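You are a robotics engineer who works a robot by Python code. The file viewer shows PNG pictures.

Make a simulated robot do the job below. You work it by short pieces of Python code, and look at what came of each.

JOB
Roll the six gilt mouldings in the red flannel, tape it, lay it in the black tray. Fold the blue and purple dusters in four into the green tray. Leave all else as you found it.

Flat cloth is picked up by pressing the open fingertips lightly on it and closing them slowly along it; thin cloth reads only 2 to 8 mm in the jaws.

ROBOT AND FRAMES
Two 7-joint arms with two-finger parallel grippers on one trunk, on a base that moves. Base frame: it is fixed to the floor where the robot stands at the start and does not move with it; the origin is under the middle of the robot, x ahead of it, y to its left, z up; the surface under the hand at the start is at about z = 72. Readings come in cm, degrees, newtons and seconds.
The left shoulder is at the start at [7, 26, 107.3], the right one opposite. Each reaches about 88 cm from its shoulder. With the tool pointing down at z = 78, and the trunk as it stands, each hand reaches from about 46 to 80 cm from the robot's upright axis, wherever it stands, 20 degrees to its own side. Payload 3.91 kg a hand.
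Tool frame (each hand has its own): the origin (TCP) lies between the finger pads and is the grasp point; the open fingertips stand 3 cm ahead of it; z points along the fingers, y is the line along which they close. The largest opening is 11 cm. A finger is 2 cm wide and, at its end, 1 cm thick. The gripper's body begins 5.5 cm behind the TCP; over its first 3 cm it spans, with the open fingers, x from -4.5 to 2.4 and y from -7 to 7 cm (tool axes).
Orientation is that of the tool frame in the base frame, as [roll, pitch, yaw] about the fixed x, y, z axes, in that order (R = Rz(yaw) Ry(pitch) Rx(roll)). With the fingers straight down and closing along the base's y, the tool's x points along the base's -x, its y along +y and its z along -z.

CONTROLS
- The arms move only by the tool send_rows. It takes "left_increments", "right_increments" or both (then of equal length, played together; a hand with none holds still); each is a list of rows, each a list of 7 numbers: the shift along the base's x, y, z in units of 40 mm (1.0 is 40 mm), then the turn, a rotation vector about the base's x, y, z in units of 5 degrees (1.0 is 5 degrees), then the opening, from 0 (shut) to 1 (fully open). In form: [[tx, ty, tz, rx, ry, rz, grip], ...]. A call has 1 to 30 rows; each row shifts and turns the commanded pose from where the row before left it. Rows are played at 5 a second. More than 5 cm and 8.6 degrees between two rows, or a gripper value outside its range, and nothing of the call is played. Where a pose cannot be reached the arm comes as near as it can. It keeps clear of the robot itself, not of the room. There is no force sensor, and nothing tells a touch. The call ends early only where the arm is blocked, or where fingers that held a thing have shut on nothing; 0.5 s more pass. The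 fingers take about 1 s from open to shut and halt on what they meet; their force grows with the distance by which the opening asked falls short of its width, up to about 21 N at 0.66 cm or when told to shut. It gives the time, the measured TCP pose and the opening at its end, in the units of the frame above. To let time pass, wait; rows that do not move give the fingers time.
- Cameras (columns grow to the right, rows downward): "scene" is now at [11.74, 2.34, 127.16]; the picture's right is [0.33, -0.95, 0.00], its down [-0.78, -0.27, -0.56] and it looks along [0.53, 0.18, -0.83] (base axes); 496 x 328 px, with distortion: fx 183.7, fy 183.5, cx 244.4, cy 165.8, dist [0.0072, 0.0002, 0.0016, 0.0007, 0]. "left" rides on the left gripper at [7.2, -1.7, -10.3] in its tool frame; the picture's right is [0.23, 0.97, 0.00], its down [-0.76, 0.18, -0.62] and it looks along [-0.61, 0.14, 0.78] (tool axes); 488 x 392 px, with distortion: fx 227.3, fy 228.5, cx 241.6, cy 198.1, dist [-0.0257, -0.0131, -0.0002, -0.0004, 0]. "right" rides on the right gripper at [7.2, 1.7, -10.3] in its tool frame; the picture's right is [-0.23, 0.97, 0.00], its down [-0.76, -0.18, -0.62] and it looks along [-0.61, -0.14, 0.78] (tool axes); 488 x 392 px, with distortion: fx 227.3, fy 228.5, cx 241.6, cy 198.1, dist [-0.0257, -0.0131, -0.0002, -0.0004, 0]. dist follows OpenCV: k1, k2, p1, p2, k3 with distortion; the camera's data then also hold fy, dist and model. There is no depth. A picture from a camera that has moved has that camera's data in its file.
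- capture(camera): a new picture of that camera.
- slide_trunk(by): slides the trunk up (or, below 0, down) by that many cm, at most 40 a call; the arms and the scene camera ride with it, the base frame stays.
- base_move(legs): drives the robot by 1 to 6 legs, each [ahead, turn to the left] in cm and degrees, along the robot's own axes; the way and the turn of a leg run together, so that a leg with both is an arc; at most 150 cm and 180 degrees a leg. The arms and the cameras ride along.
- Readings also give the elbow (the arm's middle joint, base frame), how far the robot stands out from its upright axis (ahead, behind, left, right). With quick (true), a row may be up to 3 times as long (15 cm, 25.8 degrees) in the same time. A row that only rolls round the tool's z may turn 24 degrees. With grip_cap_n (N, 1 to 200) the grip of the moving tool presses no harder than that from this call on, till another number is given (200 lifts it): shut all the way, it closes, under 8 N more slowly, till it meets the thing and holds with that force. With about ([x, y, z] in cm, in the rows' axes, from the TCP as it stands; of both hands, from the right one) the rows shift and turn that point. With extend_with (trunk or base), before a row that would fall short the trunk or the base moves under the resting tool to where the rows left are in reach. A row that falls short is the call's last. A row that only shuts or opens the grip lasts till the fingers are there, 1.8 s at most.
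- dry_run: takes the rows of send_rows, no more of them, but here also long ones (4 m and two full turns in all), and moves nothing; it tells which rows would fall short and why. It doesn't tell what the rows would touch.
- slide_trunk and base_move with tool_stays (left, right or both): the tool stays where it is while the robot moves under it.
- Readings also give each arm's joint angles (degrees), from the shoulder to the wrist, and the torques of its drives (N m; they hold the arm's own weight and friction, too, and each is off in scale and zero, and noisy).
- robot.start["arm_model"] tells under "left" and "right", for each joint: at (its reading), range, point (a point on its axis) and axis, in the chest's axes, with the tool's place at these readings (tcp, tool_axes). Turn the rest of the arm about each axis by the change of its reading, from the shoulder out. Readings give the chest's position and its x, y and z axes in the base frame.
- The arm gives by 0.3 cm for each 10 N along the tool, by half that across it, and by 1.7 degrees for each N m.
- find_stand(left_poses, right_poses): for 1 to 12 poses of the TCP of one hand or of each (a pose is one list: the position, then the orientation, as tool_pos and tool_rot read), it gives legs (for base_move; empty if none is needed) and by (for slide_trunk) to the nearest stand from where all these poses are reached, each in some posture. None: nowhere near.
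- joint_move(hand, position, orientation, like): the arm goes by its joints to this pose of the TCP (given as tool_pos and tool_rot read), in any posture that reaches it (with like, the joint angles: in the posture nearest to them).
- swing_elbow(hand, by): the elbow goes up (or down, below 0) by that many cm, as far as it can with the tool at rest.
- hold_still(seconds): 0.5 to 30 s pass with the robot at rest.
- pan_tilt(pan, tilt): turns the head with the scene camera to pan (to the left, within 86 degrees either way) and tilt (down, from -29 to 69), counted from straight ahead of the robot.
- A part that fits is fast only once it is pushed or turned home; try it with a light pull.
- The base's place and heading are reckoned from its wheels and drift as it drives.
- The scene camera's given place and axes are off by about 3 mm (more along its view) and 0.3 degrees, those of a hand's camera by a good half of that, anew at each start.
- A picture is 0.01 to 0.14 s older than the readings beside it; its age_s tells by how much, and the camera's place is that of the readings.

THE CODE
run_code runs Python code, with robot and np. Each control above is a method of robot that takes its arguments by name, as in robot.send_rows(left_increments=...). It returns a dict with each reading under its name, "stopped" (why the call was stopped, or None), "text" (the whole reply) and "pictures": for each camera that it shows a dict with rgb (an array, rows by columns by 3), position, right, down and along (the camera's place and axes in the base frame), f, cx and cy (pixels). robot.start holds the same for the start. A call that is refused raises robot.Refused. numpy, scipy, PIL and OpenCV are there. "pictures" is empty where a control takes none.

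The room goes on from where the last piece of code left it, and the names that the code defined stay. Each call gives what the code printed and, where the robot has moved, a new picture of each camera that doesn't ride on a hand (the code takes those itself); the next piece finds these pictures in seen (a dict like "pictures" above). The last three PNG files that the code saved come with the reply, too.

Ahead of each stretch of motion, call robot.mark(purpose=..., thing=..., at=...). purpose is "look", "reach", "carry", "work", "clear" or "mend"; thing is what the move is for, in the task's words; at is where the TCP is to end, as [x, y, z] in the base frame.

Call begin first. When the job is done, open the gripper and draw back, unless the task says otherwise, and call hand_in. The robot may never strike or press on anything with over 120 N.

Request:
begin()

```text
The code runs in /workdir/runs/start0.
t: 0.0
left_tool_pos: [34.67, 52.28, 96.42]
left_tool_rot: [-179.9, 0.1, 180.0]
left_grip_width: 10.99
left_joint angles: [-3.4, 130.7, -6.5, 121.3, -58.2, 28.7, 128.6]
left_joint torques: [9.08, 14.18, 4.99, -2.61, -0.16, -0.11, 0.03]
left_elbow: [11.5, 54.9, 131.4]
right_tool_pos: [31.11, 5.71, 103.66]
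right_tool_rot: [-180.0, 0.0, -179.9]
right_grip_width: 10.99
right_joint angles: [139.1, -5.4, -92.9, 112.6, -59.4, 40.9, -141.7]
right_joint torques: [11.35, 6.69, 5.94, -3.67, 0.03, 0.06, -0.11]
right_elbow: [31.6, -19.4, 135.4]
trunk travel left (down, up): [-58.3, 35.7]
robot x, y, heading: [-0.06, 0.03, -0.1]
stands out: [40.0, 28.0, 63.0, 32.0]
chest position: [0.01, 0.03, 107.27]
chest axes: [[1.0, 0.0, -0.0001], [0.0, 1.0, -0.0003], [0.0001, 0.0003, 1.0]]
head pan, tilt: [19.0, 56.0]
at 0 s; pictures: scene
```

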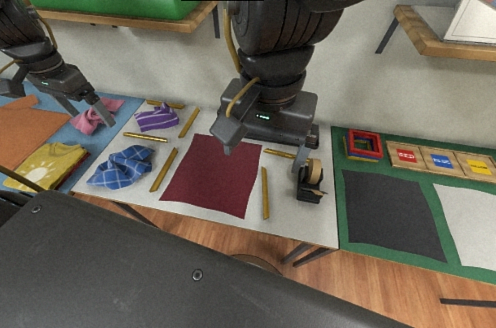

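```python
import numpy as np, cv2, os, json
from PIL import Image
print(robot.start.keys())
print(robot.start['text'] if 'text' in robot.start else '')
pics = robot.start['pictures']
for k,v in pics.items():
    print(k, {a:(b if a!='rgb' else b.shape) for a,b in v.items()})
def save(p, name, s=3, crop=None):
    im = p['rgb'] if isinstance(p,dict) else p
    if crop is not None:
        x0,y0,x1,y1=crop; im=im[y0:y1,x0:x1]
    im=cv2.resize(im,None,fx=s,fy=s,interpolation=cv2.INTER_CUBIC)
    Image.fromarray(im).save(name)
save(pics['scene'],'s0.png',3)
L=robot.capture(camera='left'); R=robot.capture(camera='right')
print(L.keys()); print(L['text'])
save(L['pictures']['left'],'l0.png',2); save(R['pictures']['right'],'r0.png',2)
print(robot.start['arm_model'])
print([m for m in dir(robot) if not m.startswith('_')])
```

```text
dict_keys(['stopped', 'text', 't', 'left_tool_pos', 'left_tool_rot', 'left_grip_width', 'left_joint angles', 'left_joint torques', 'left_elbow', 'right_tool_pos', 'right_tool_rot', 'right_grip_width', 'right_joint angles', 'right_joint torques', 'right_elbow', 'trunk travel left (down, up)', 'robot x, y, heading', 'stands out', 'chest position', 'chest axes', 'head pan, tilt', 'pictures', 'arm_model'])
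t: 0.0
left_tool_pos: [34.67, 52.28, 96.42]
left_tool_rot: [-179.9, 0.1, 180.0]
left_grip_width: 10.99
left_joint angles: [-3.4, 130.7, -6.5, 121.3, -58.2, 28.7, 128.6]
left_joint torques: [9.08, 14.18, 4.99, -2.61, -0.16, -0.11, 0.03]
left_elbow: [11.5, 54.9, 131.4]
right_tool_pos: [31.11, 5.71, 103.66]
right_tool_rot: [-180.0, 0.0, -179.9]
right_grip_width: 10.99
right_joint angles: [139.1, -5.4, -92.9, 112.6, -59.4, 40.9, -141.7]
right_joint torques: [11.35, 6.69, 5.94, -3.67, 0.03, 0.06, -0.11]
right_elbow: [31.6, -19.4, 135.4]
trunk travel left (down, up): [-58.3, 35.7]
robot x, y, heading: [-0.06, 0.03, -0.1]
stands out: [40.0, 28.0, 63.0, 32.0]
chest position: [0.01, 0.03, 107.27]
chest axes: [[1.0, 0.0, -0.0001], [0.0, 1.0, -0.0003], [0.0001, 0.0003, 1.0]]
head pan, tilt: [19.0, 56.0]
scene {'position': array([ 11.74,   2.34, 127.16]), 'right': array([ 3.251e-01, -9.457e-01,  2.000e-04]), 'down': array([-0.7839, -0.2696, -0.5594]), 'along': array([ 0.5291,  0.1817, -0.8289]), 'f': 183.7, 'cx': 244.4, 'cy': 165.8, 'fy': 183.5, 'dist': array([0.0072, 0.0002, 0.0016, 0.0007, 0.    ]), 'model': 'radial', 'age_s': 0.033, 'rgb': (328, 496, 3)}
right {'position': array([ 23.91,   7.3 , 113.97]), 'right': array([ 2.252e-01,  9.743e-01, -3.000e-04]), 'down': array([ 0.7617, -0.1759,  0.6237]), 'along': array([ 0.6076, -0.1407, -0.7817]), 'f': 227.3, 'cx': 241.6, 'cy': 198.1, 'fy': 228.5, 'dist': array([-0.0257, -0.0131, -0.0002, -0.0004,  0.    ]), 'model': 'radial', 'age_s': 0.034, 'rgb': (392, 488, 3)}
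left {'position': array([ 27.49,  50.62, 106.7 ]), 'right': array([-0.2287,  0.9735, -0.0023]), 'down': array([0.7604, 0.18  , 0.624 ]), 'along': array([ 0.6079,  0.1409, -0.7815]), 'f': 227.3, 'cx': 241.6, 'cy': 198.1, 'fy': 228.5, 'dist': array([-0.0257, -0.0131, -0.0002, -0.0004,  0.    ]), 'model': 'radial', 'age_s': 0.027, 'rgb': (392, 488, 3)}
dict_keys(['stopped', 'text', 'taken', 'pictures'])
taken
{'left': {'at': [-3.36, 130.65, -6.45, 121.34, -58.17, 28.75, 128.59], 'range': [[-66.0, 170.0], [-23.0, 147.0], [-147.0, 147.0], [2.0, 144.0], [-84.0, 84.0], [-115.0, 115.0], [-172.0, 172.0]], 'point': [[6.99, 18.75, 0.01], [6.99, 25.99, 0.01], [7.42, 34.6, 7.4], [11.49, 54.92, 24.19], [32.29, 49.34, 14.99], [34.62, 52.25, 8.19], [34.63, 52.24, 2.69]], 'axis': [[0.0, -1.0, -0.0003], [0.9983, 0.0, -0.0586], [-0.0382, -0.7585, -0.6506], [-0.1563, 0.6476, -0.7458], [-0.546, -0.6859, -0.4811], [-0.7818, 0.6236, -0.0019], [-0.0016, 0.001, 1.0]], 'slides': [False, False, False, False, False, False, False], 'tcp': [34.65, 52.23, -10.81], 'tool_axes': [[-1.0, -0.0003, -0.0016], [-0.0003, 1.0, -0.001], [0.0016, -0.001, -1.0]]}, 'right': {'at': [139.11, -5.37, -92.87, 112.62, -59.38, 40.9, -141.72], 'range': [[-66.0, 170.0], [-23.0, 147.0], [-147.0, 147.0], [2.0, 144.0], [-84.0, 84.0], [-115.0, 115.0], [-172.0, 172.0]], 'point': [[6.99, -18.81, 0.0], [6.99, -26.04, 0.0], [14.39, -24.98, 8.55], [31.58, -19.43, 28.16], [27.1, 2.5, 21.27], [31.08, 5.65, 15.41], [31.09, 5.65, 9.91]], 'axis': [[0.0, -1.0, -0.0003], [0.756, 0.0002, -0.6546], [0.6517, 0.0934, 0.7527], [-0.7581, 0.0498, 0.6502], [0.5926, 0.4686, 0.6551], [-0.6203, 0.7844, 0.0], [0.0004, 0.0004, -1.0]], 'slides': [False, False, False, False, False, False, False], 'tcp': [31.09, 5.65, -3.59], 'tool_axes': [[-1.0, -0.001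, -0.0004], [-0.001, 1.0, 0.0004], [0.0004, 0.0004, -1.0]]}}
['Refused', 'start']
at 0 s; pictures: s0.png, l0.png, r0.png
```

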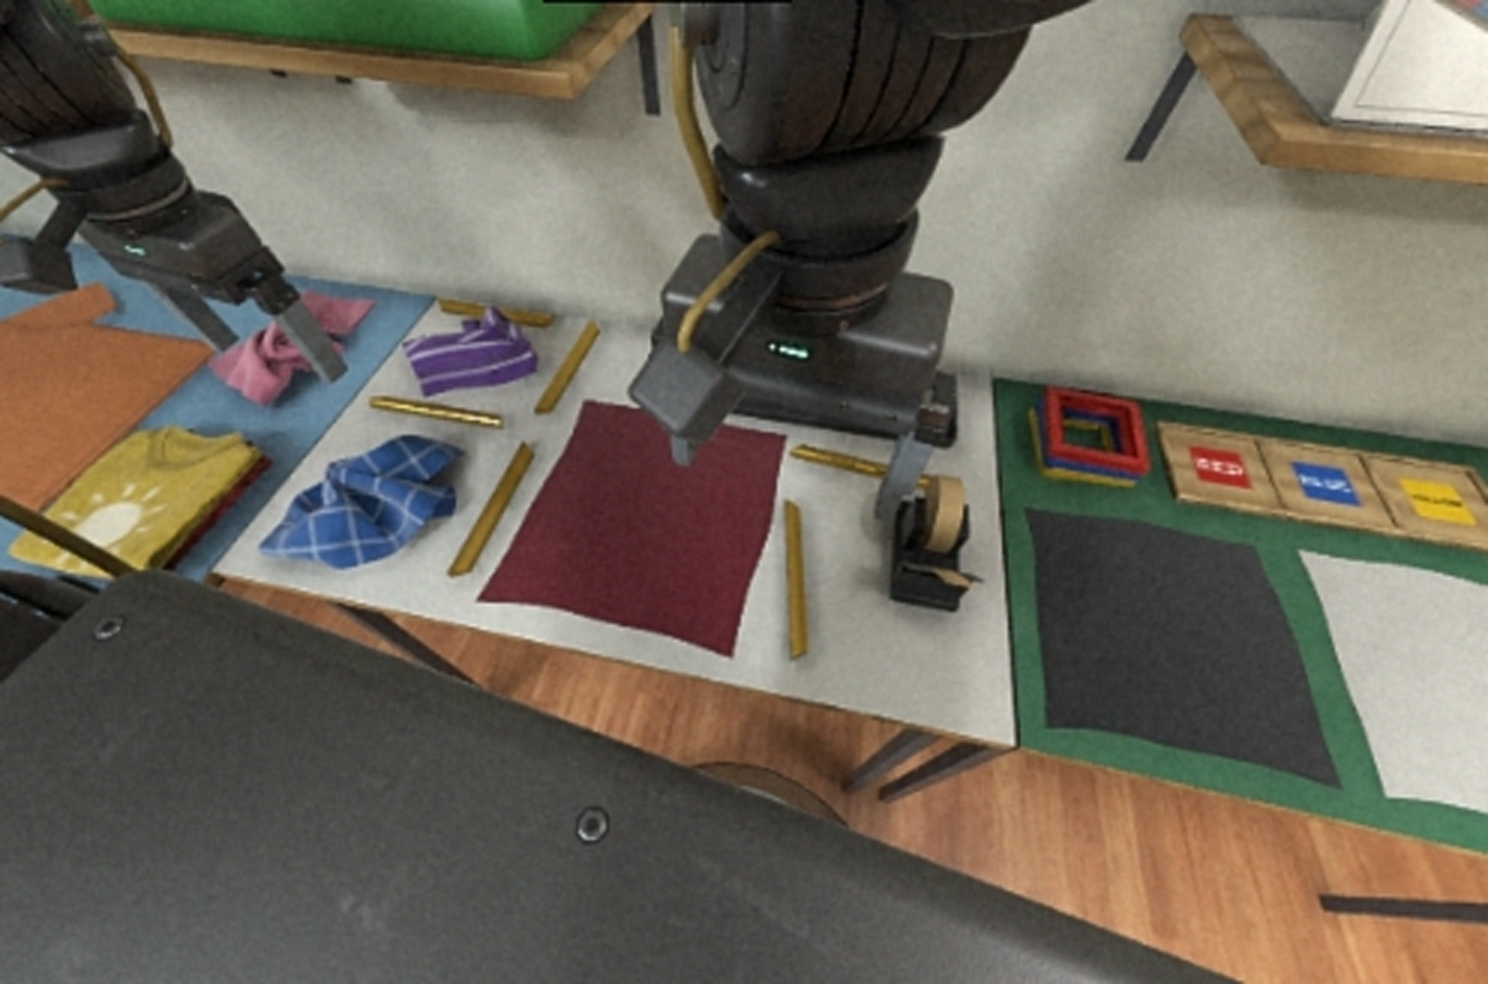

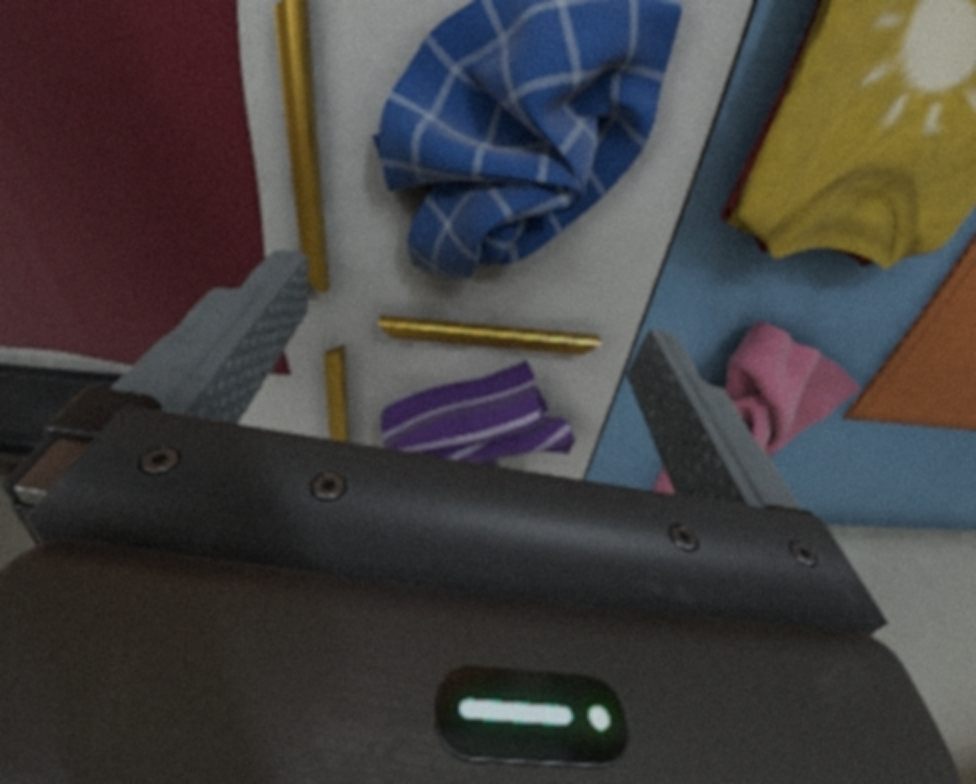

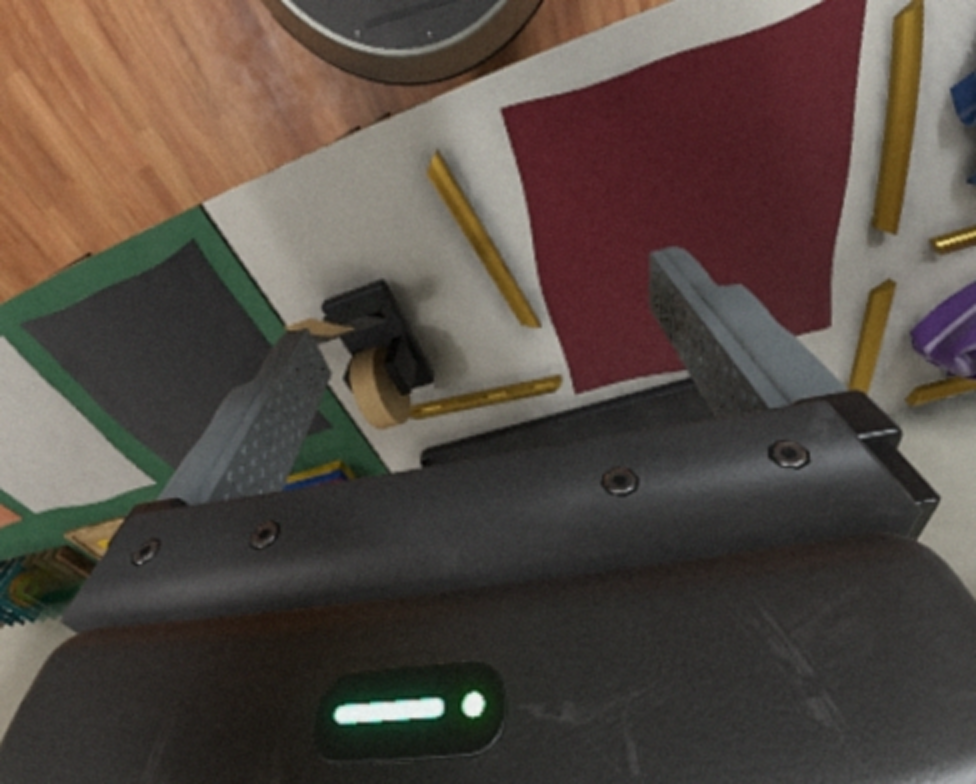

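```python
from scipy.spatial.transform import Rotation as Rot
def KD(p):
    K=np.array([[p['f'],0,p['cx']],[0,p.get('fy',p['f']),p['cy']],[0,0,1.]])
    return K,np.array(p.get('dist',[0,0,0,0,0]),float)
def Rm(p): return np.array([p['right'],p['down'],p['along']],float)
def ray(p,u,v):
    K,D=KD(p)
    n=cv2.undistortPoints(np.array([[[u,v]]],float),K,D)[0,0]
    d=Rm(p).T@np.array([n[0],n[1],1.]); return np.array(p['position'],float),d/np.linalg.norm(d)
def unp(p,u,v,z=72.):
    o,d=ray(p,u,v); return o+d*(z-o[2])/d[2]
def proj(p,X):
    X=np.atleast_2d(np.array(X,float)); K,D=KD(p)
    c=(X-p['position'])@Rm(p).T
    z=np.maximum(c[:,2],1e-3)
    x=c[:,0]/z;y=c[:,1]/z;r2=x*x+y*y
    r2c=np.minimum(r2,4.0)
    rad=1+D[0]*r2c+D[1]*r2c**2+D[4]*r2c**3
    xd=x*rad+2*D[2]*x*y+D[3]*(r2+2*x*x); yd=y*rad+D[2]*(r2+2*y*y)+2*D[3]*x*y
    out=np.stack([K[0,0]*xd+K[0,2],K[1,1]*yd+K[1,2]],1)
    out[(c[:,2]<0.1)|(r2>4)]=-1000
    return out
def tri(*obs):
    A=np.zeros((3,3));b=np.zeros(3);rs=[]
    for p,u,v in obs:
        o,d=ray(p,u,v);M=np.eye(3)-np.outer(d,d);A+=M;b+=M@o;rs.append((o,M))
    X=np.linalg.solve(A,b)
    return X,[round(float(np.linalg.norm(M@(X-o))),2) for o,M in rs]
def ortho(p,name=None,xr=(20,90),yr=(-30,80),z=72.,s=12,grid=5,gain=1.0):
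    # up = +x, left = +y
    H=int((xr[1]-xr[0])*s);W=int((yr[1]-yr[0])*s)
    xs=xr[1]-(np.arange(H)+.5)/s; ys=yr[1]-(np.arange(W)+.5)/s
    X,Y=np.meshgrid(xs,ys,indexing='ij')
    uv=proj(p,np.stack([X.ravel(),Y.ravel(),np.full(X.size,z)],1)).reshape(H,W,2).astype(np.float32)
    im=cv2.remap(p['rgb'],uv[...,0],uv[...,1],cv2.INTER_CUBIC)
    raw=im.copy()
    if gain!=1: im=np.clip(im.astype(float)*gain,0,255).astype(np.uint8)
    if grid:
        ov=im.copy()
        for x in np.arange(np.ceil(xr[0]/grid)*grid,xr[1],grid):
            r=int((xr[1]-x)*s); cv2.line(ov,(0,r),(W,r),(0,255,255),1)
        for y in np.arange(np.ceil(yr[0]/grid)*grid,yr[1],grid):
            c=int((yr[1]-y)*s); cv2.line(ov,(c,0),(c,H),(0,255,255),1)
        im=cv2.addWeighted(ov,.3,im,.7,0)
        for x in np.arange(np.ceil(xr[0]/grid)*grid,xr[1],grid):
            r=int((xr[1]-x)*s); cv2.putText(im,'%g'%x,(2,r-2),0,.45,(255,255,0),1)
        for y in np.arange(np.ceil(yr[0]/grid)*grid,yr[1],grid):
            c=int((yr[1]-y)*s); cv2.putText(im,'%g'%y,(c+2,12),0,.45,(255,255,0),1)
    if name: Image.fromarray(im).save(name)
    return raw
S0=pics['scene'];L0=L['pictures']['left'];R0=R['pictures']['right']
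ortho(S0,'o1.png');ortho(L0,'o2.png',gain=1.4);ortho(R0,'o3.png')
# table height from flannel corners
print(tri((S0,478/3,600/3),(R0,866/2,-20/2)))
print(tri((S0,733/3-.33,657/3-.33),(R0,502/2-.25,108/2-.25)))
print(tri((S0,787/3-.33,435/3-.33),(R0,576/2-.25,393/2-.25)))
print(tri((S0,583/3-.33,401/3-.33),(R0,831/2-.25,326/2-.25),(L0,290/2-.25,374/2-.25)))
```

```text
(array([25.51027763, 35.86926895, 71.72256843]), [0.25, 0.25])
(array([28.24511519,  7.8976268 , 73.56877053]), [0.22, 0.22])
(array([51.49442932,  9.80522044, 80.44097985]), [0.0, 0.0])
(array([55.46157467, 38.62402892, 72.27002701]), [0.52, 0.49, 0.28])
at 0 s; pictures: o1.png, o2.png, o3.png
```

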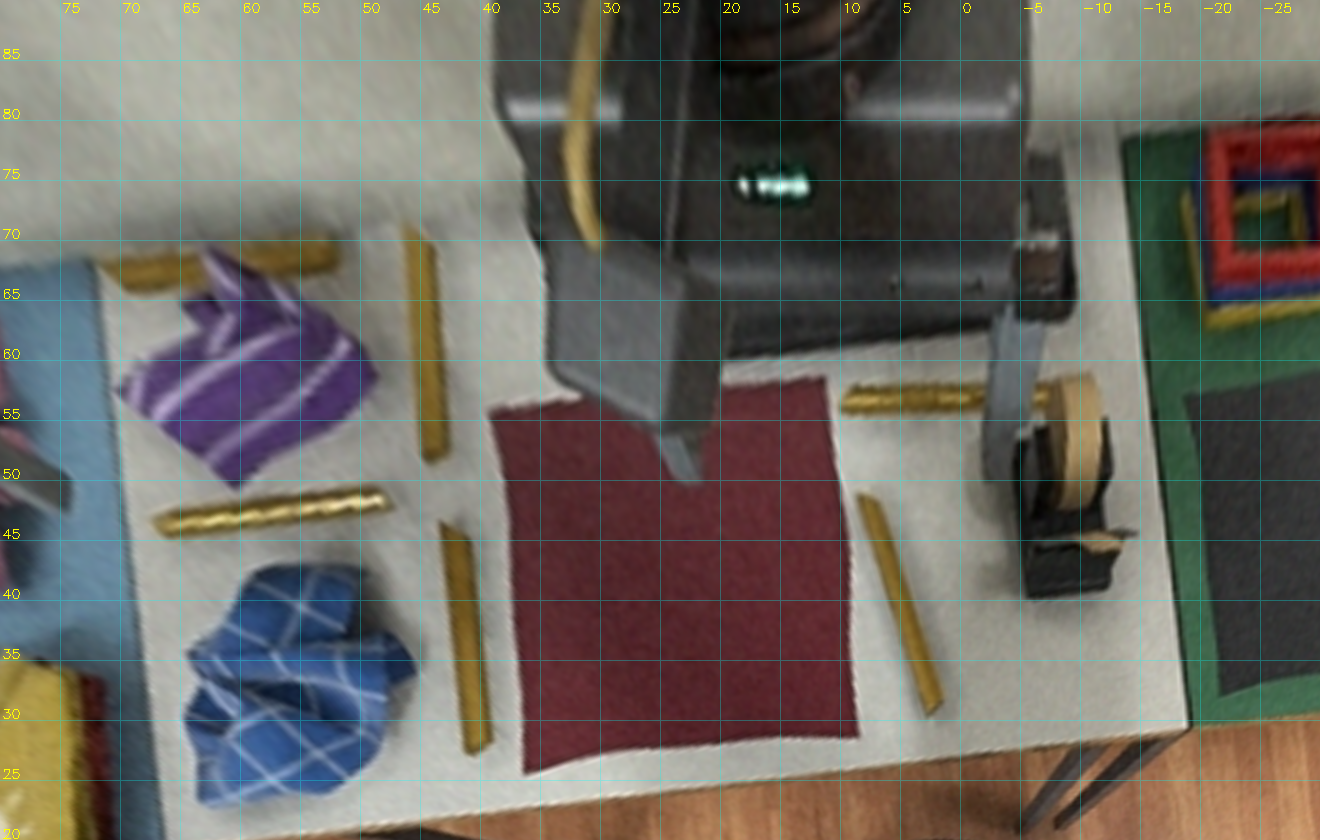

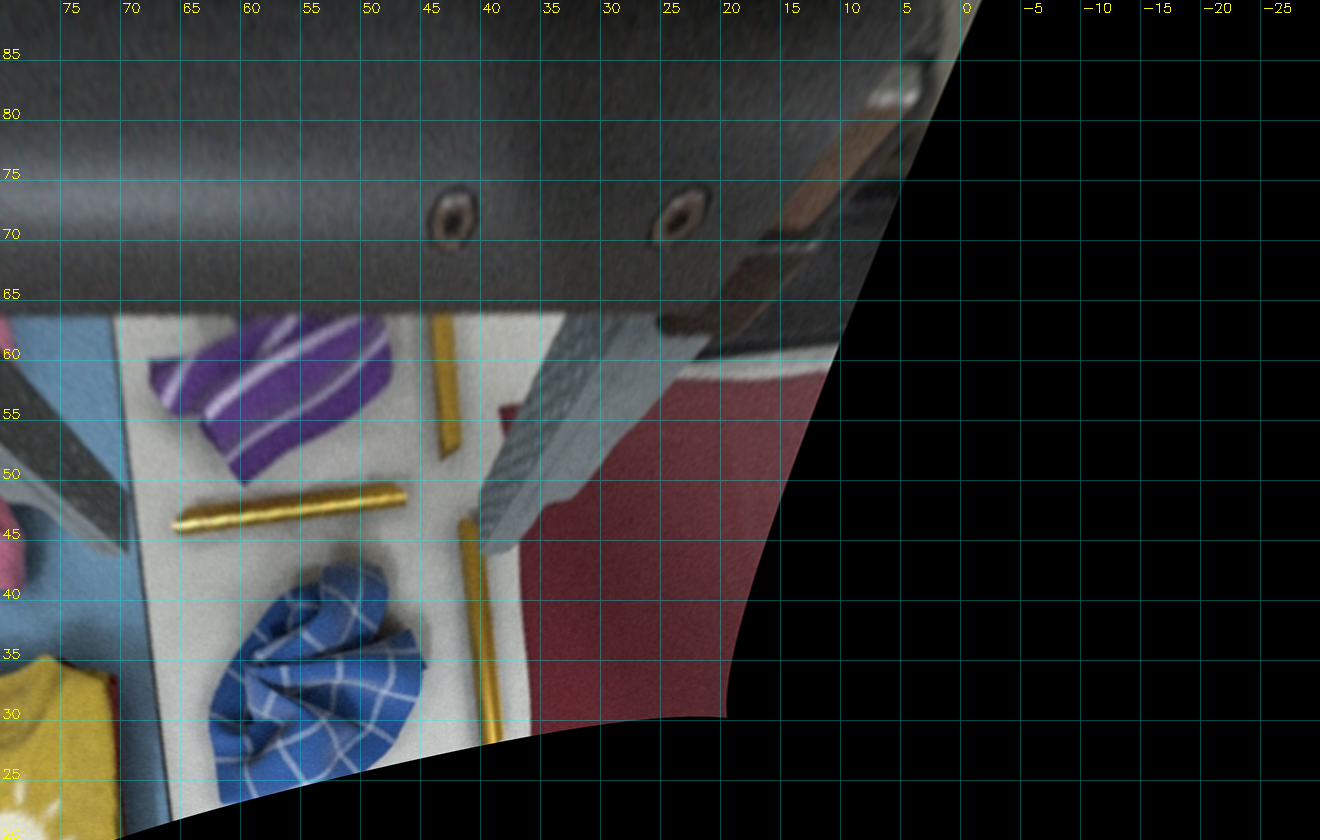

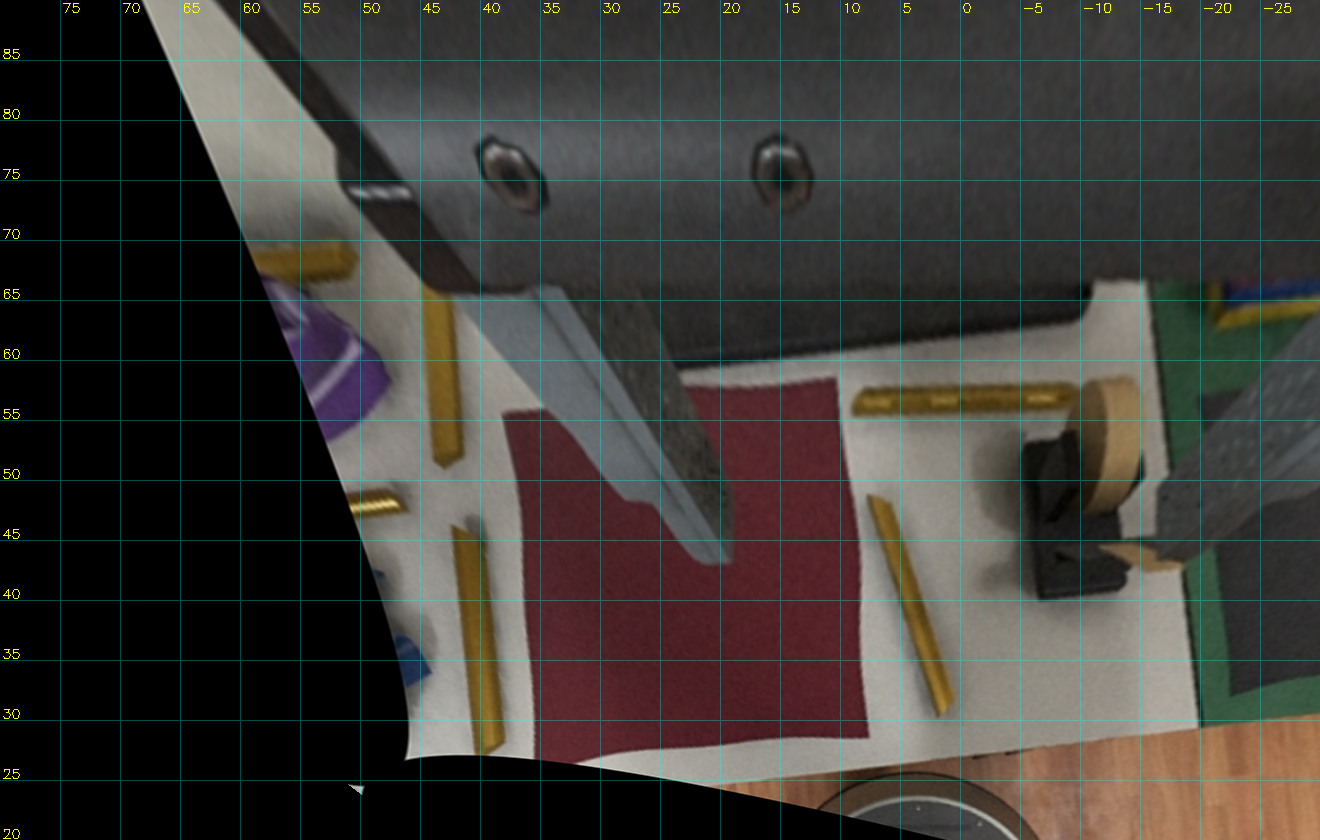

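```python
robot.mark(purpose='look',thing='green tray',at=[34.67,52.28,96.42])
r=robot.pan_tilt(pan=42,tilt=24)
print(r['text'])
S1=r['pictures']['scene']
save(S1,'s1.png',3)
```

```text
t: 1.4
left_tool_pos: [34.68, 52.28, 96.41]
left_tool_rot: [-179.9, 0.1, 180.0]
left_grip_width: 10.99
left_joint angles: [-3.4, 130.7, -6.5, 121.3, -58.2, 28.7, 128.6]
left_joint torques: [9.02, 14.61, 5.28, -2.98, -0.11, -0.12, 0.04]
left_elbow: [11.5, 54.9, 131.4]
right_tool_pos: [31.12, 5.71, 103.66]
right_tool_rot: [-180.0, 0.0, -179.9]
right_grip_width: 10.99
right_joint angles: [139.1, -5.4, -92.9, 112.6, -59.4, 40.9, -141.7]
right_joint torques: [11.09, 6.3, 5.75, -3.71, 0.05, 0.04, -0.12]
right_elbow: [31.6, -19.4, 135.4]
trunk travel left (down, up): [-58.3, 35.7]
robot x, y, heading: [-0.06, 0.03, -0.1]
stands out: [40.0, 28.0, 63.0, 32.0]
chest position: [0.01, 0.03, 107.27]
chest axes: [[1.0, 0.0, -0.0001], [0.0, 1.0, -0.0003], [0.0001, 0.0003, 1.0]]
head pan, tilt: [41.9, 24.0]
Traceback (most recent call last):
  File "code3", line 5, in <module>
    S1=r['pictures']['scene']
       ~~~~~~~~~~~~~^^^^^^^^^
KeyError: 'scene'
at 1 s; pictures: scene
```

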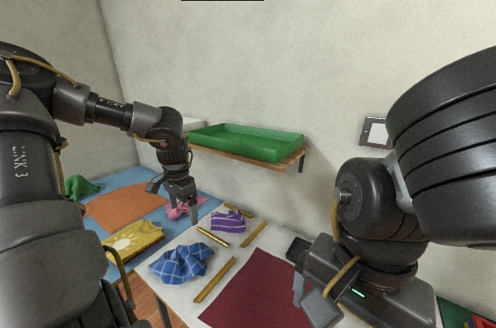

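```python
def cap(c): return robot.capture(camera=c)['pictures'][c]
def capn(c,n=4):
    ps=[cap(c) for _ in range(n)]
    p=dict(ps[-1]); p['rgb']=np.mean([q['rgb'].astype(float) for q in ps],0).round().astype(np.uint8); return p
S1=capn('scene')
print({a:b for a,b in S1.items() if a!='rgb'})
def zoom(p,name,crop,s=6,gain=1.,step=10):
    x0,y0,x1,y1=crop
    im=p['rgb'][y0:y1,x0:x1]
    im=cv2.resize(im,None,fx=s,fy=s,interpolation=cv2.INTER_CUBIC)
    if gain!=1: im=np.clip(255*(im/255.)**(1/gain),0,255).astype(np.uint8)
    im=np.ascontiguousarray(im)
    for x in range((x0//step+1)*step,x1,step):
        c=int((x-x0+.5)*s); cv2.line(im,(c,0),(c,8),(255,255,0),1); cv2.putText(im,str(x),(c-12,20),0,.4,(255,255,0),1)
    for y in range((y0//step+1)*step,y1,step):
        c=int((y-y0+.5)*s); cv2.line(im,(0,c),(8,c),(255,255,0),1); cv2.putText(im,str(y),(10,c+4),0,.4,(255,255,0),1)
    Image.fromarray(im).save(name)
    return im
save(S1,'s1.png',3)
zoom(S1,'z1.png',(160,100,330,200),8)
zoom(S0,'z0.png',(20,0,240,60),6)
```

```text
{'position': array([ 11.89,   6.21, 131.84]), 'right': array([ 6.678e-01, -7.443e-01,  1.000e-04]), 'down': array([-0.3028, -0.2718, -0.9135]), 'along': array([ 0.68  ,  0.61  , -0.4069]), 'f': 183.7, 'cx': 244.4, 'cy': 165.8, 'fy': 183.5, 'dist': array([0.0072, 0.0002, 0.0016, 0.0007, 0.    ]), 'model': 'radial', 'age_s': 0.036}
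at 1 s; pictures: s1.png, z1.png, z0.png
```

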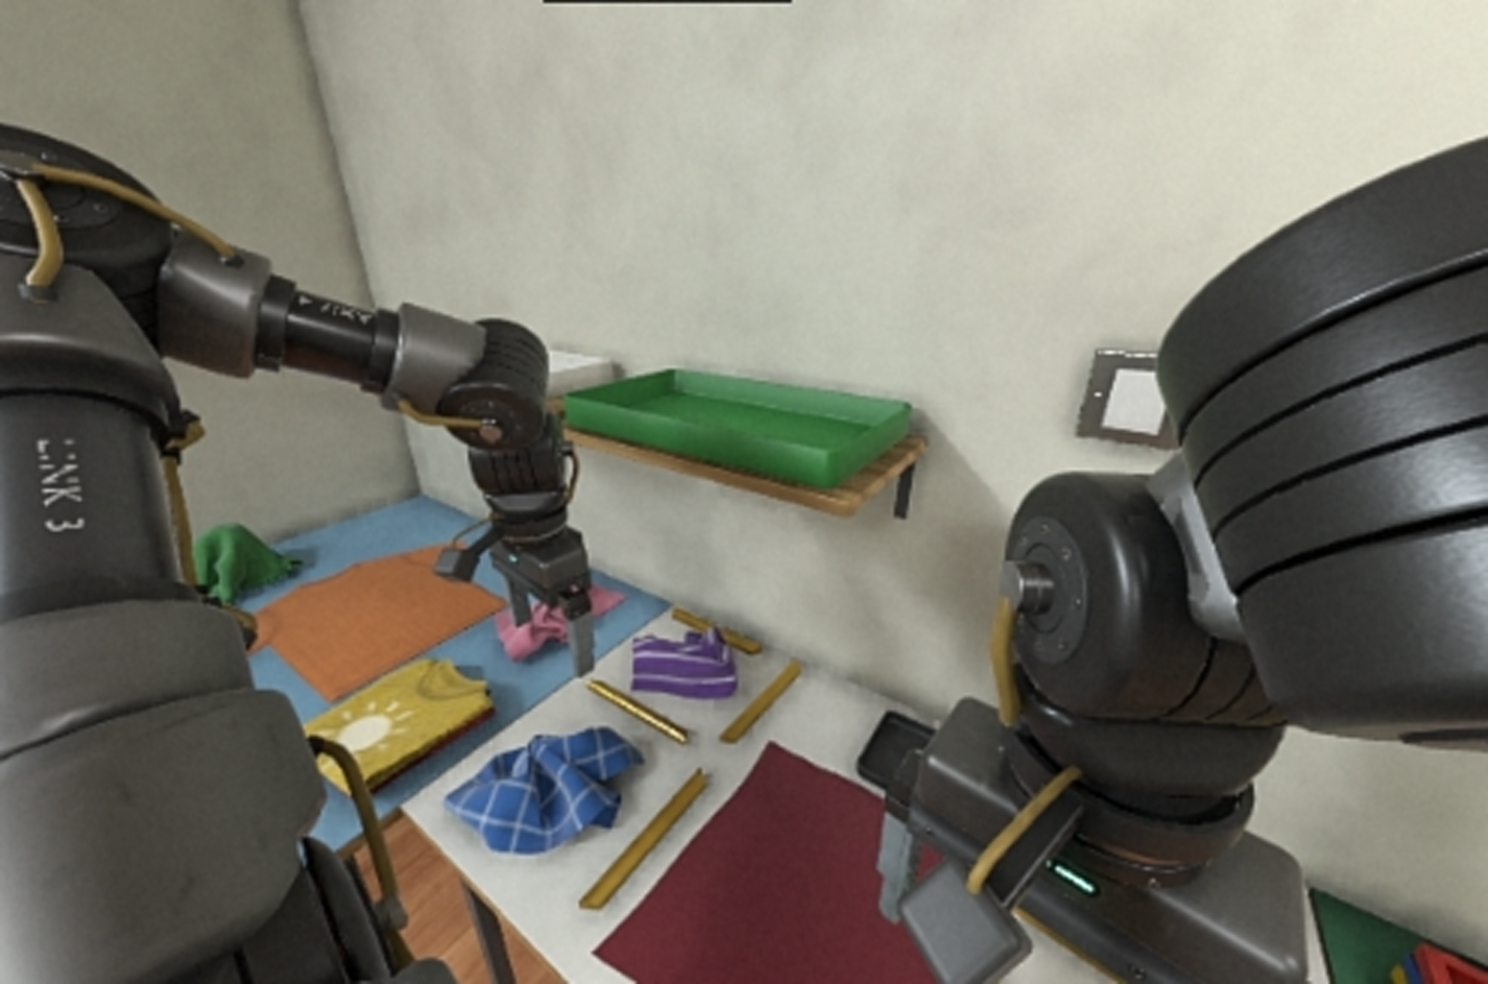

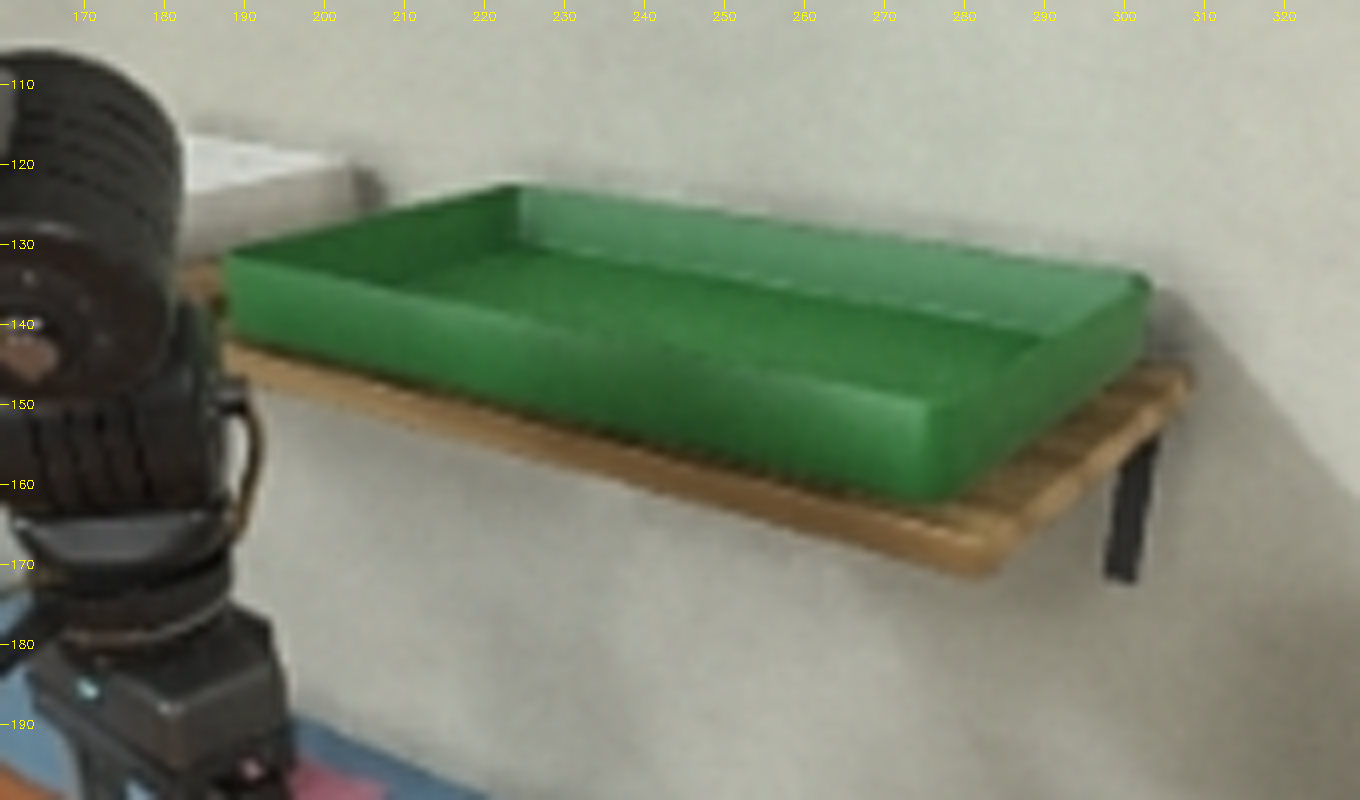

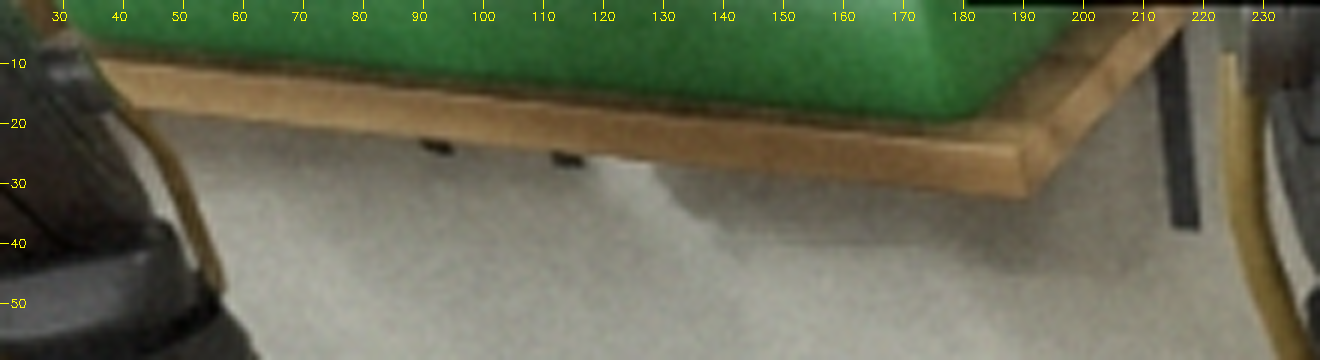

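```python
A=unp(S0,1017/3-.33,746/3-.33); B=unp(S0,211/3-.33,572/3-.33); C=unp(S0,437/3-.33,295/3-.33); D=unp(S0,992/3-.33,377/3-.33)
print(A,B,C,D)
for a,b in [(A,B),(D,C)]:
    d=b-a; print(np.degrees(np.arctan2(-d[0],d[1])),np.linalg.norm(d))
for a,b in [(A,D),(B,C)]:
    d=b-a; print(np.degrees(np.arctan2(d[1],d[0])),np.linalg.norm(d))
th=np.radians(6.7); ex=np.array([np.cos(th),np.sin(th),0]); ey=np.array([-np.sin(th),np.cos(th),0])
print([ (round(P@ex,1),round(P@ey,1)) for P in (A,B,C,D)])
def onplane(p,u,v,n,c):
    o,d=ray(p,u,v); return o+d*(c-o@n)/(d@n)
w=C@ex+1
for nm,uv in [('shelf back right top',(308.5,145.5)),('bracket bottom',(299.5,172))]:
    P=onplane(S1,*uv,ex,w); print(nm,P,P@ey)
print(tri((S1,282.5,167.5),(S0,190,24)))
print(tri((S1,282.5,171.5),(S0,190,32)))
print(tri((S1,299.5,172),(S0,217,37.5)))
zs=onplane(S1,308.5,145.5,ex,w)[2]
for nm,uv,dz in [('shelf fr',(282.5,167.3),0),('tray fr b',(275,162),0),('tray fl b',(187.5,141.5),0),('tray br b',(302,143),0)]:
    P=unp(S1,*uv,zs+dz); print(nm,P,P@ex,P@ey)
```

```text
[ 29.37407989 -19.19249961  72.        ] [19.00969312 65.86084003 72.        ] [68.80794207 72.46964473 72.        ] [ 78.49245195 -13.31776539  72.        ]
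6.947665992990512 85.68250169835952
6.440831510097262 86.3323199410872
6.820382836950393 49.46844424021464
7.55963937922792 50.234867353090166
[(np.float64(26.9), np.float64(-22.5)), (np.float64(26.6), np.float64(63.2)), (np.float64(76.8), np.float64(63.9)), (np.float64(76.4), np.float64(-22.4))]
shelf back right top [ 74.63283829  31.45579597 111.56798189] 22.53350506144275
bracket bottom [ 74.40768914  33.37239938 100.39134912] 24.463287633392103
(array([ 50.88116064,  27.73876387, 112.09563963]), [0.14, 0.14])
(array([ 50.58013455,  27.69690613, 110.94418363]), [0.1, 0.1])
(array([ 72.8892416 ,  32.72719352, 101.14205953]), [0.02, 0.02])
shelf fr [ 51.81680376  28.4035226  111.56798189] 54.77678856652851 22.16404030495985
tray fr b [ 53.56293152  31.905454   111.56798189] 56.919564327315506 25.438333771033875
tray fl b [ 48.29625997  68.39393442 111.56798189] 55.945998627040474 62.29208802047091
tray br b [ 75.94849889  34.59471188 111.56798189] 79.46601050550964 25.497485118392934
at 1 s; pictures: none, as the robot has not moved
```

```python
R0=capn('right',8); L0=capn('left',8)
zoom(R0,'z1.png',(130,120,240,230),10,gain=1.5)
zoom(S0,'z2.png',(280,140,345,215),14,gain=1.5)
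zoom(L0,'z3.png',(120,0,330,240),5,gain=1.4)
print(unp(S0,1265/3,135/3,112)@ex,unp(S0,1265/3,135/3,112)@ey)
```

```text
53.86914673369088 -21.96058325276859
at 1 s; pictures: z1.png, z2.png, z3.png
```

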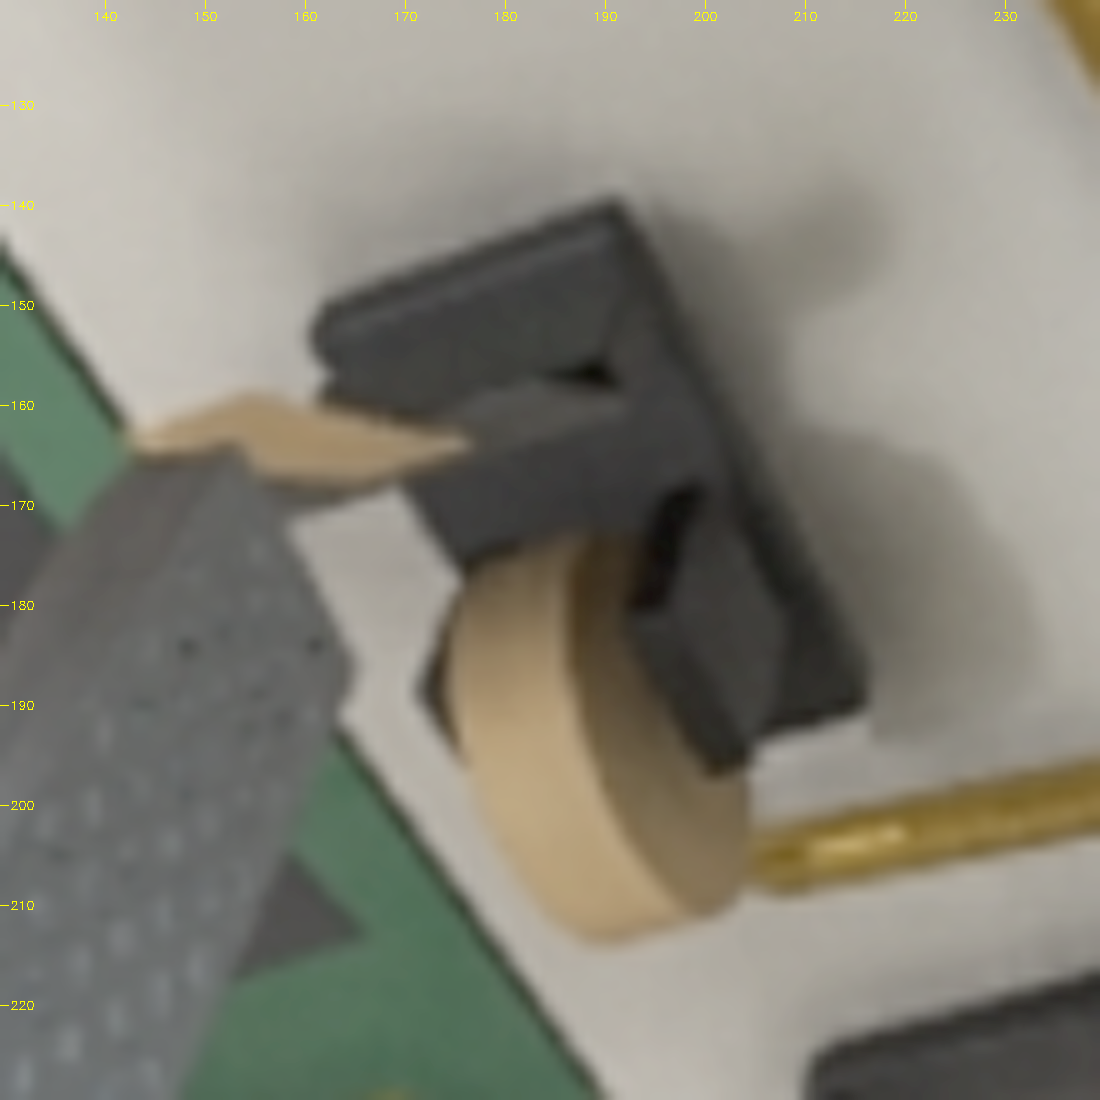

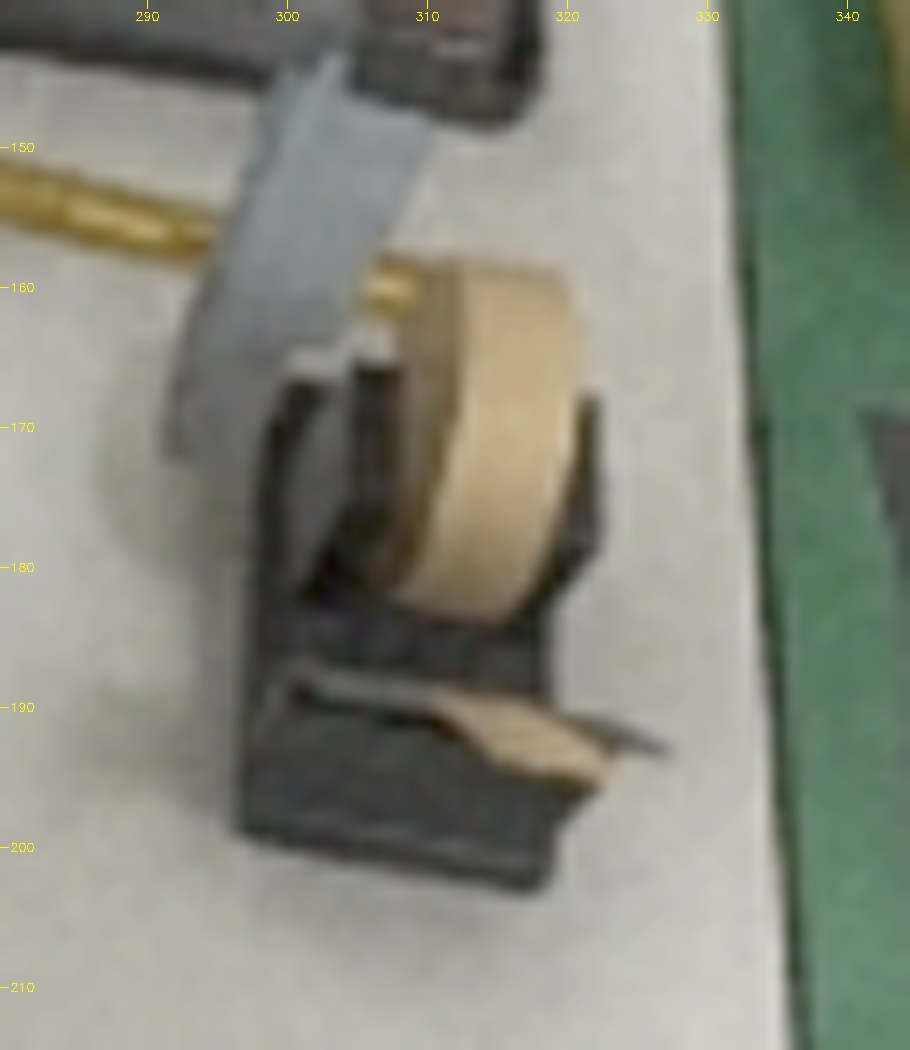

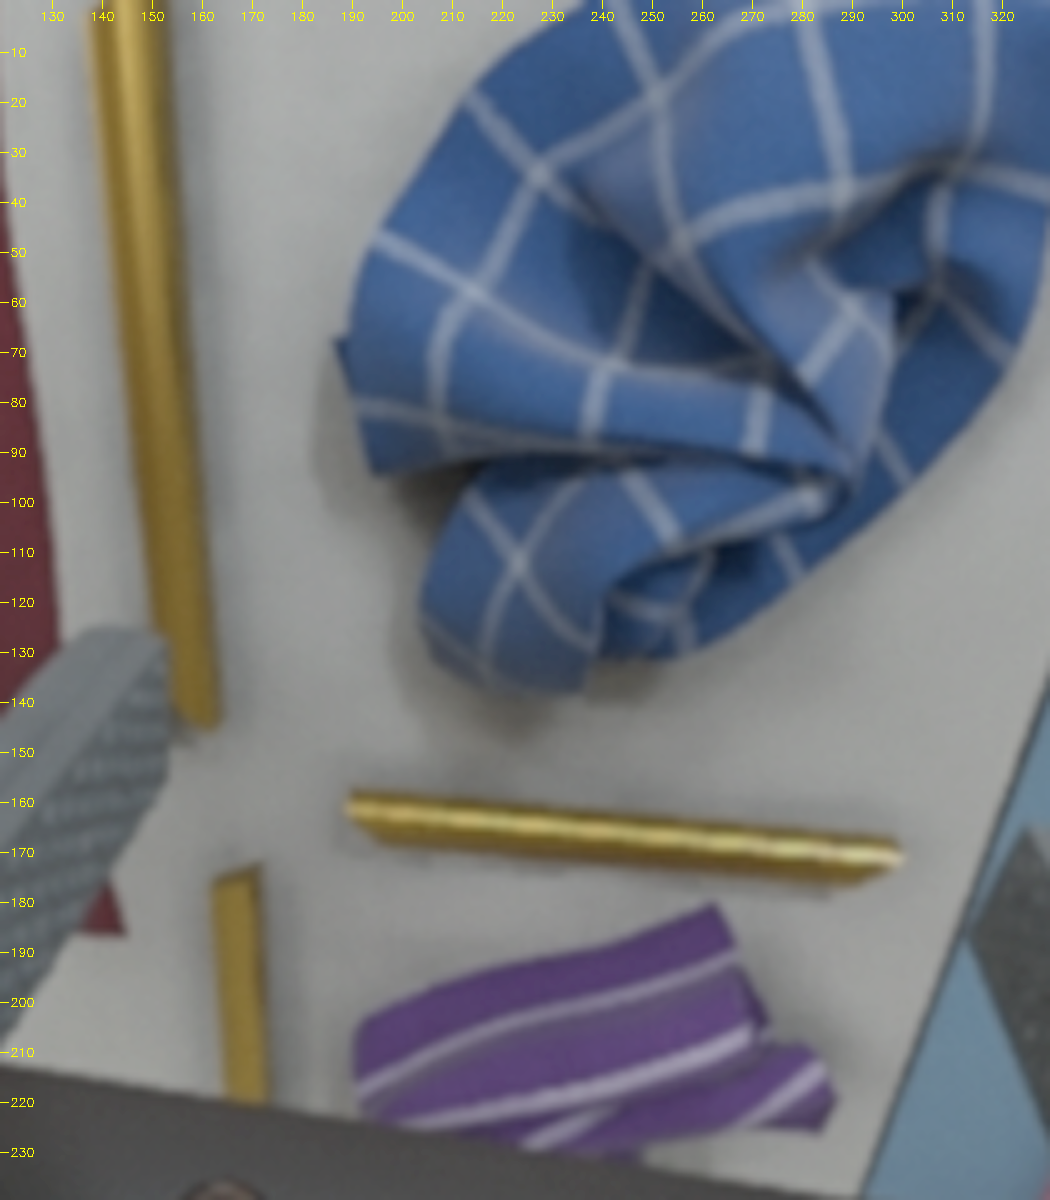

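```python
AM=robot.start['arm_model']
from scipy.optimize import least_squares
def rod(a,t):
    a=a/np.linalg.norm(a);Kx=np.array([[0,-a[2],a[1]],[a[2],0,-a[0]],[-a[1],a[0],0]])
    return np.eye(3)+np.sin(t)*Kx+(1-np.cos(t))*Kx@Kx
AMn={h:{k:np.array(v,float) for k,v in AM[h].items()} for h in AM}
def fk(h,q):
    m=AMn[h];Rr=np.eye(3);t=np.zeros(3);pts=[];axs=[]
    for i in range(7):
        p=m['point'][i];pts.append(Rr@p+t);axs.append(Rr@m['axis'][i])
        Ri=rod(m['axis'][i],np.radians(q[i]-m['at'][i]))
        t=t+Rr@(p-Ri@p);Rr=Rr@Ri
    return Rr@m['tcp']+t,Rr@m['tool_axes'].T,np.array(pts),np.array(axs)
def ik(h,P,Rt,q0,w=0.002,it=60):
    m=AMn[h];lo=m['range'][:,0]+2;hi=m['range'][:,1]-2
    q=np.clip(np.array(q0,float),lo,hi)
    for k in range(it):
        p,Rr,pts,axs=fk(h,q)
        e=np.r_[P-p,20*Rot.from_matrix(Rt@Rr.T).as_rotvec()]
        if np.linalg.norm(e)<.02:break
        J=np.r_[np.cross(axs,p-pts).T,20*axs.T]
        free=np.ones(7,bool)
        for _ in range(3):
            Jf=J*free
            dq=np.degrees(Jf.T@np.linalg.solve(Jf@Jf.T+1.0*np.eye(6),e))
            bad=((q<=lo+1e-6)&(dq<0))|((q>=hi-1e-6)&(dq>0))
            if not bad.any():break
            free&=~bad
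        n=np.abs(dq).max()
        if n>15:dq*=15/n
        q=np.clip(q+dq,lo,hi)
    return q,np.linalg.norm(e)
for h in ('left','right'):
    p,Rr,pts,axs=fk(h,np.array([0,0,0,0,0,0,0.]));print(h,p.round(1));print(Rr.round(2));print(pts.round(1));print(axs.round(2))
def Rtool(yaw=0,tilt=0,tdir=None):
    # yaw 0: camera on the robot's side, closing along y. tilt: fingers lean toward direction tdir (deg, default yaw)
    if tdir is None: tdir=yaw
    R0_=Rot.from_euler('xyz',[180,0,180+yaw],degrees=True).as_matrix()
    a=np.array([np.sin(np.radians(tdir)),-np.cos(np.radians(tdir)),0])
    return rod(a,np.radians(tilt))@R0_
print(Rtool(0,30).round(2))
```

```text
left [  7.   26.  -87.8]
[[-1. -0. -0.]
 [-0.  1.  0.]
 [ 0.  0. -1.]]
[[  7.   18.8   0. ]
 [  7.   26.    0. ]
 [  7.   26.  -11.3]
 [ 10.1  26.  -37.8]
 [  7.   26.  -61. ]
 [  7.   26.  -68.8]
 [  7.   26.  -74.3]]
[[ 0. -1. -0.]
 [ 1. -0.  0.]
 [-0. -0.  1.]
 [-0. -1. -0.]
 [ 1.  0.  0.]
 [ 0. -1. -0.]
 [ 0. -0.  1.]]
right [  7.  -26.  -87.8]
[[-1. -0. -0.]
 [-0.  1.  0.]
 [ 0.  0. -1.]]
[[  7.  -18.8   0. ]
 [  7.  -26.   -0. ]
 [  7.  -26.  -11.4]
 [ 10.1 -26.  -37.8]
 [  7.  -26.  -61.1]
 [  7.  -26.  -68.8]
 [  7.  -26.  -74.3]]
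[[ 0. -1. -0.]
 [-1.  0. -0.]
 [ 0.  0. -1.]
 [ 0. -1. -0.]
 [-1. -0.  0.]
 [ 0. -1. -0.]
 [-0.  0. -1.]]
[[-0.87  0.    0.5 ]
 [ 0.    1.    0.  ]
 [-0.5   0.   -0.87]]
at 1 s; pictures: none, as the robot has not moved
```

```python
robot.mark(purpose='look',thing='floor beside and behind the robot',at=[34.67,52.28,96.42])
r=robot.pan_tilt(pan=-86,tilt=24)
S2=capn('scene',2); save(S2,'s2.png',3)
```

```text
at 4 s; pictures: scene, s2.png
```

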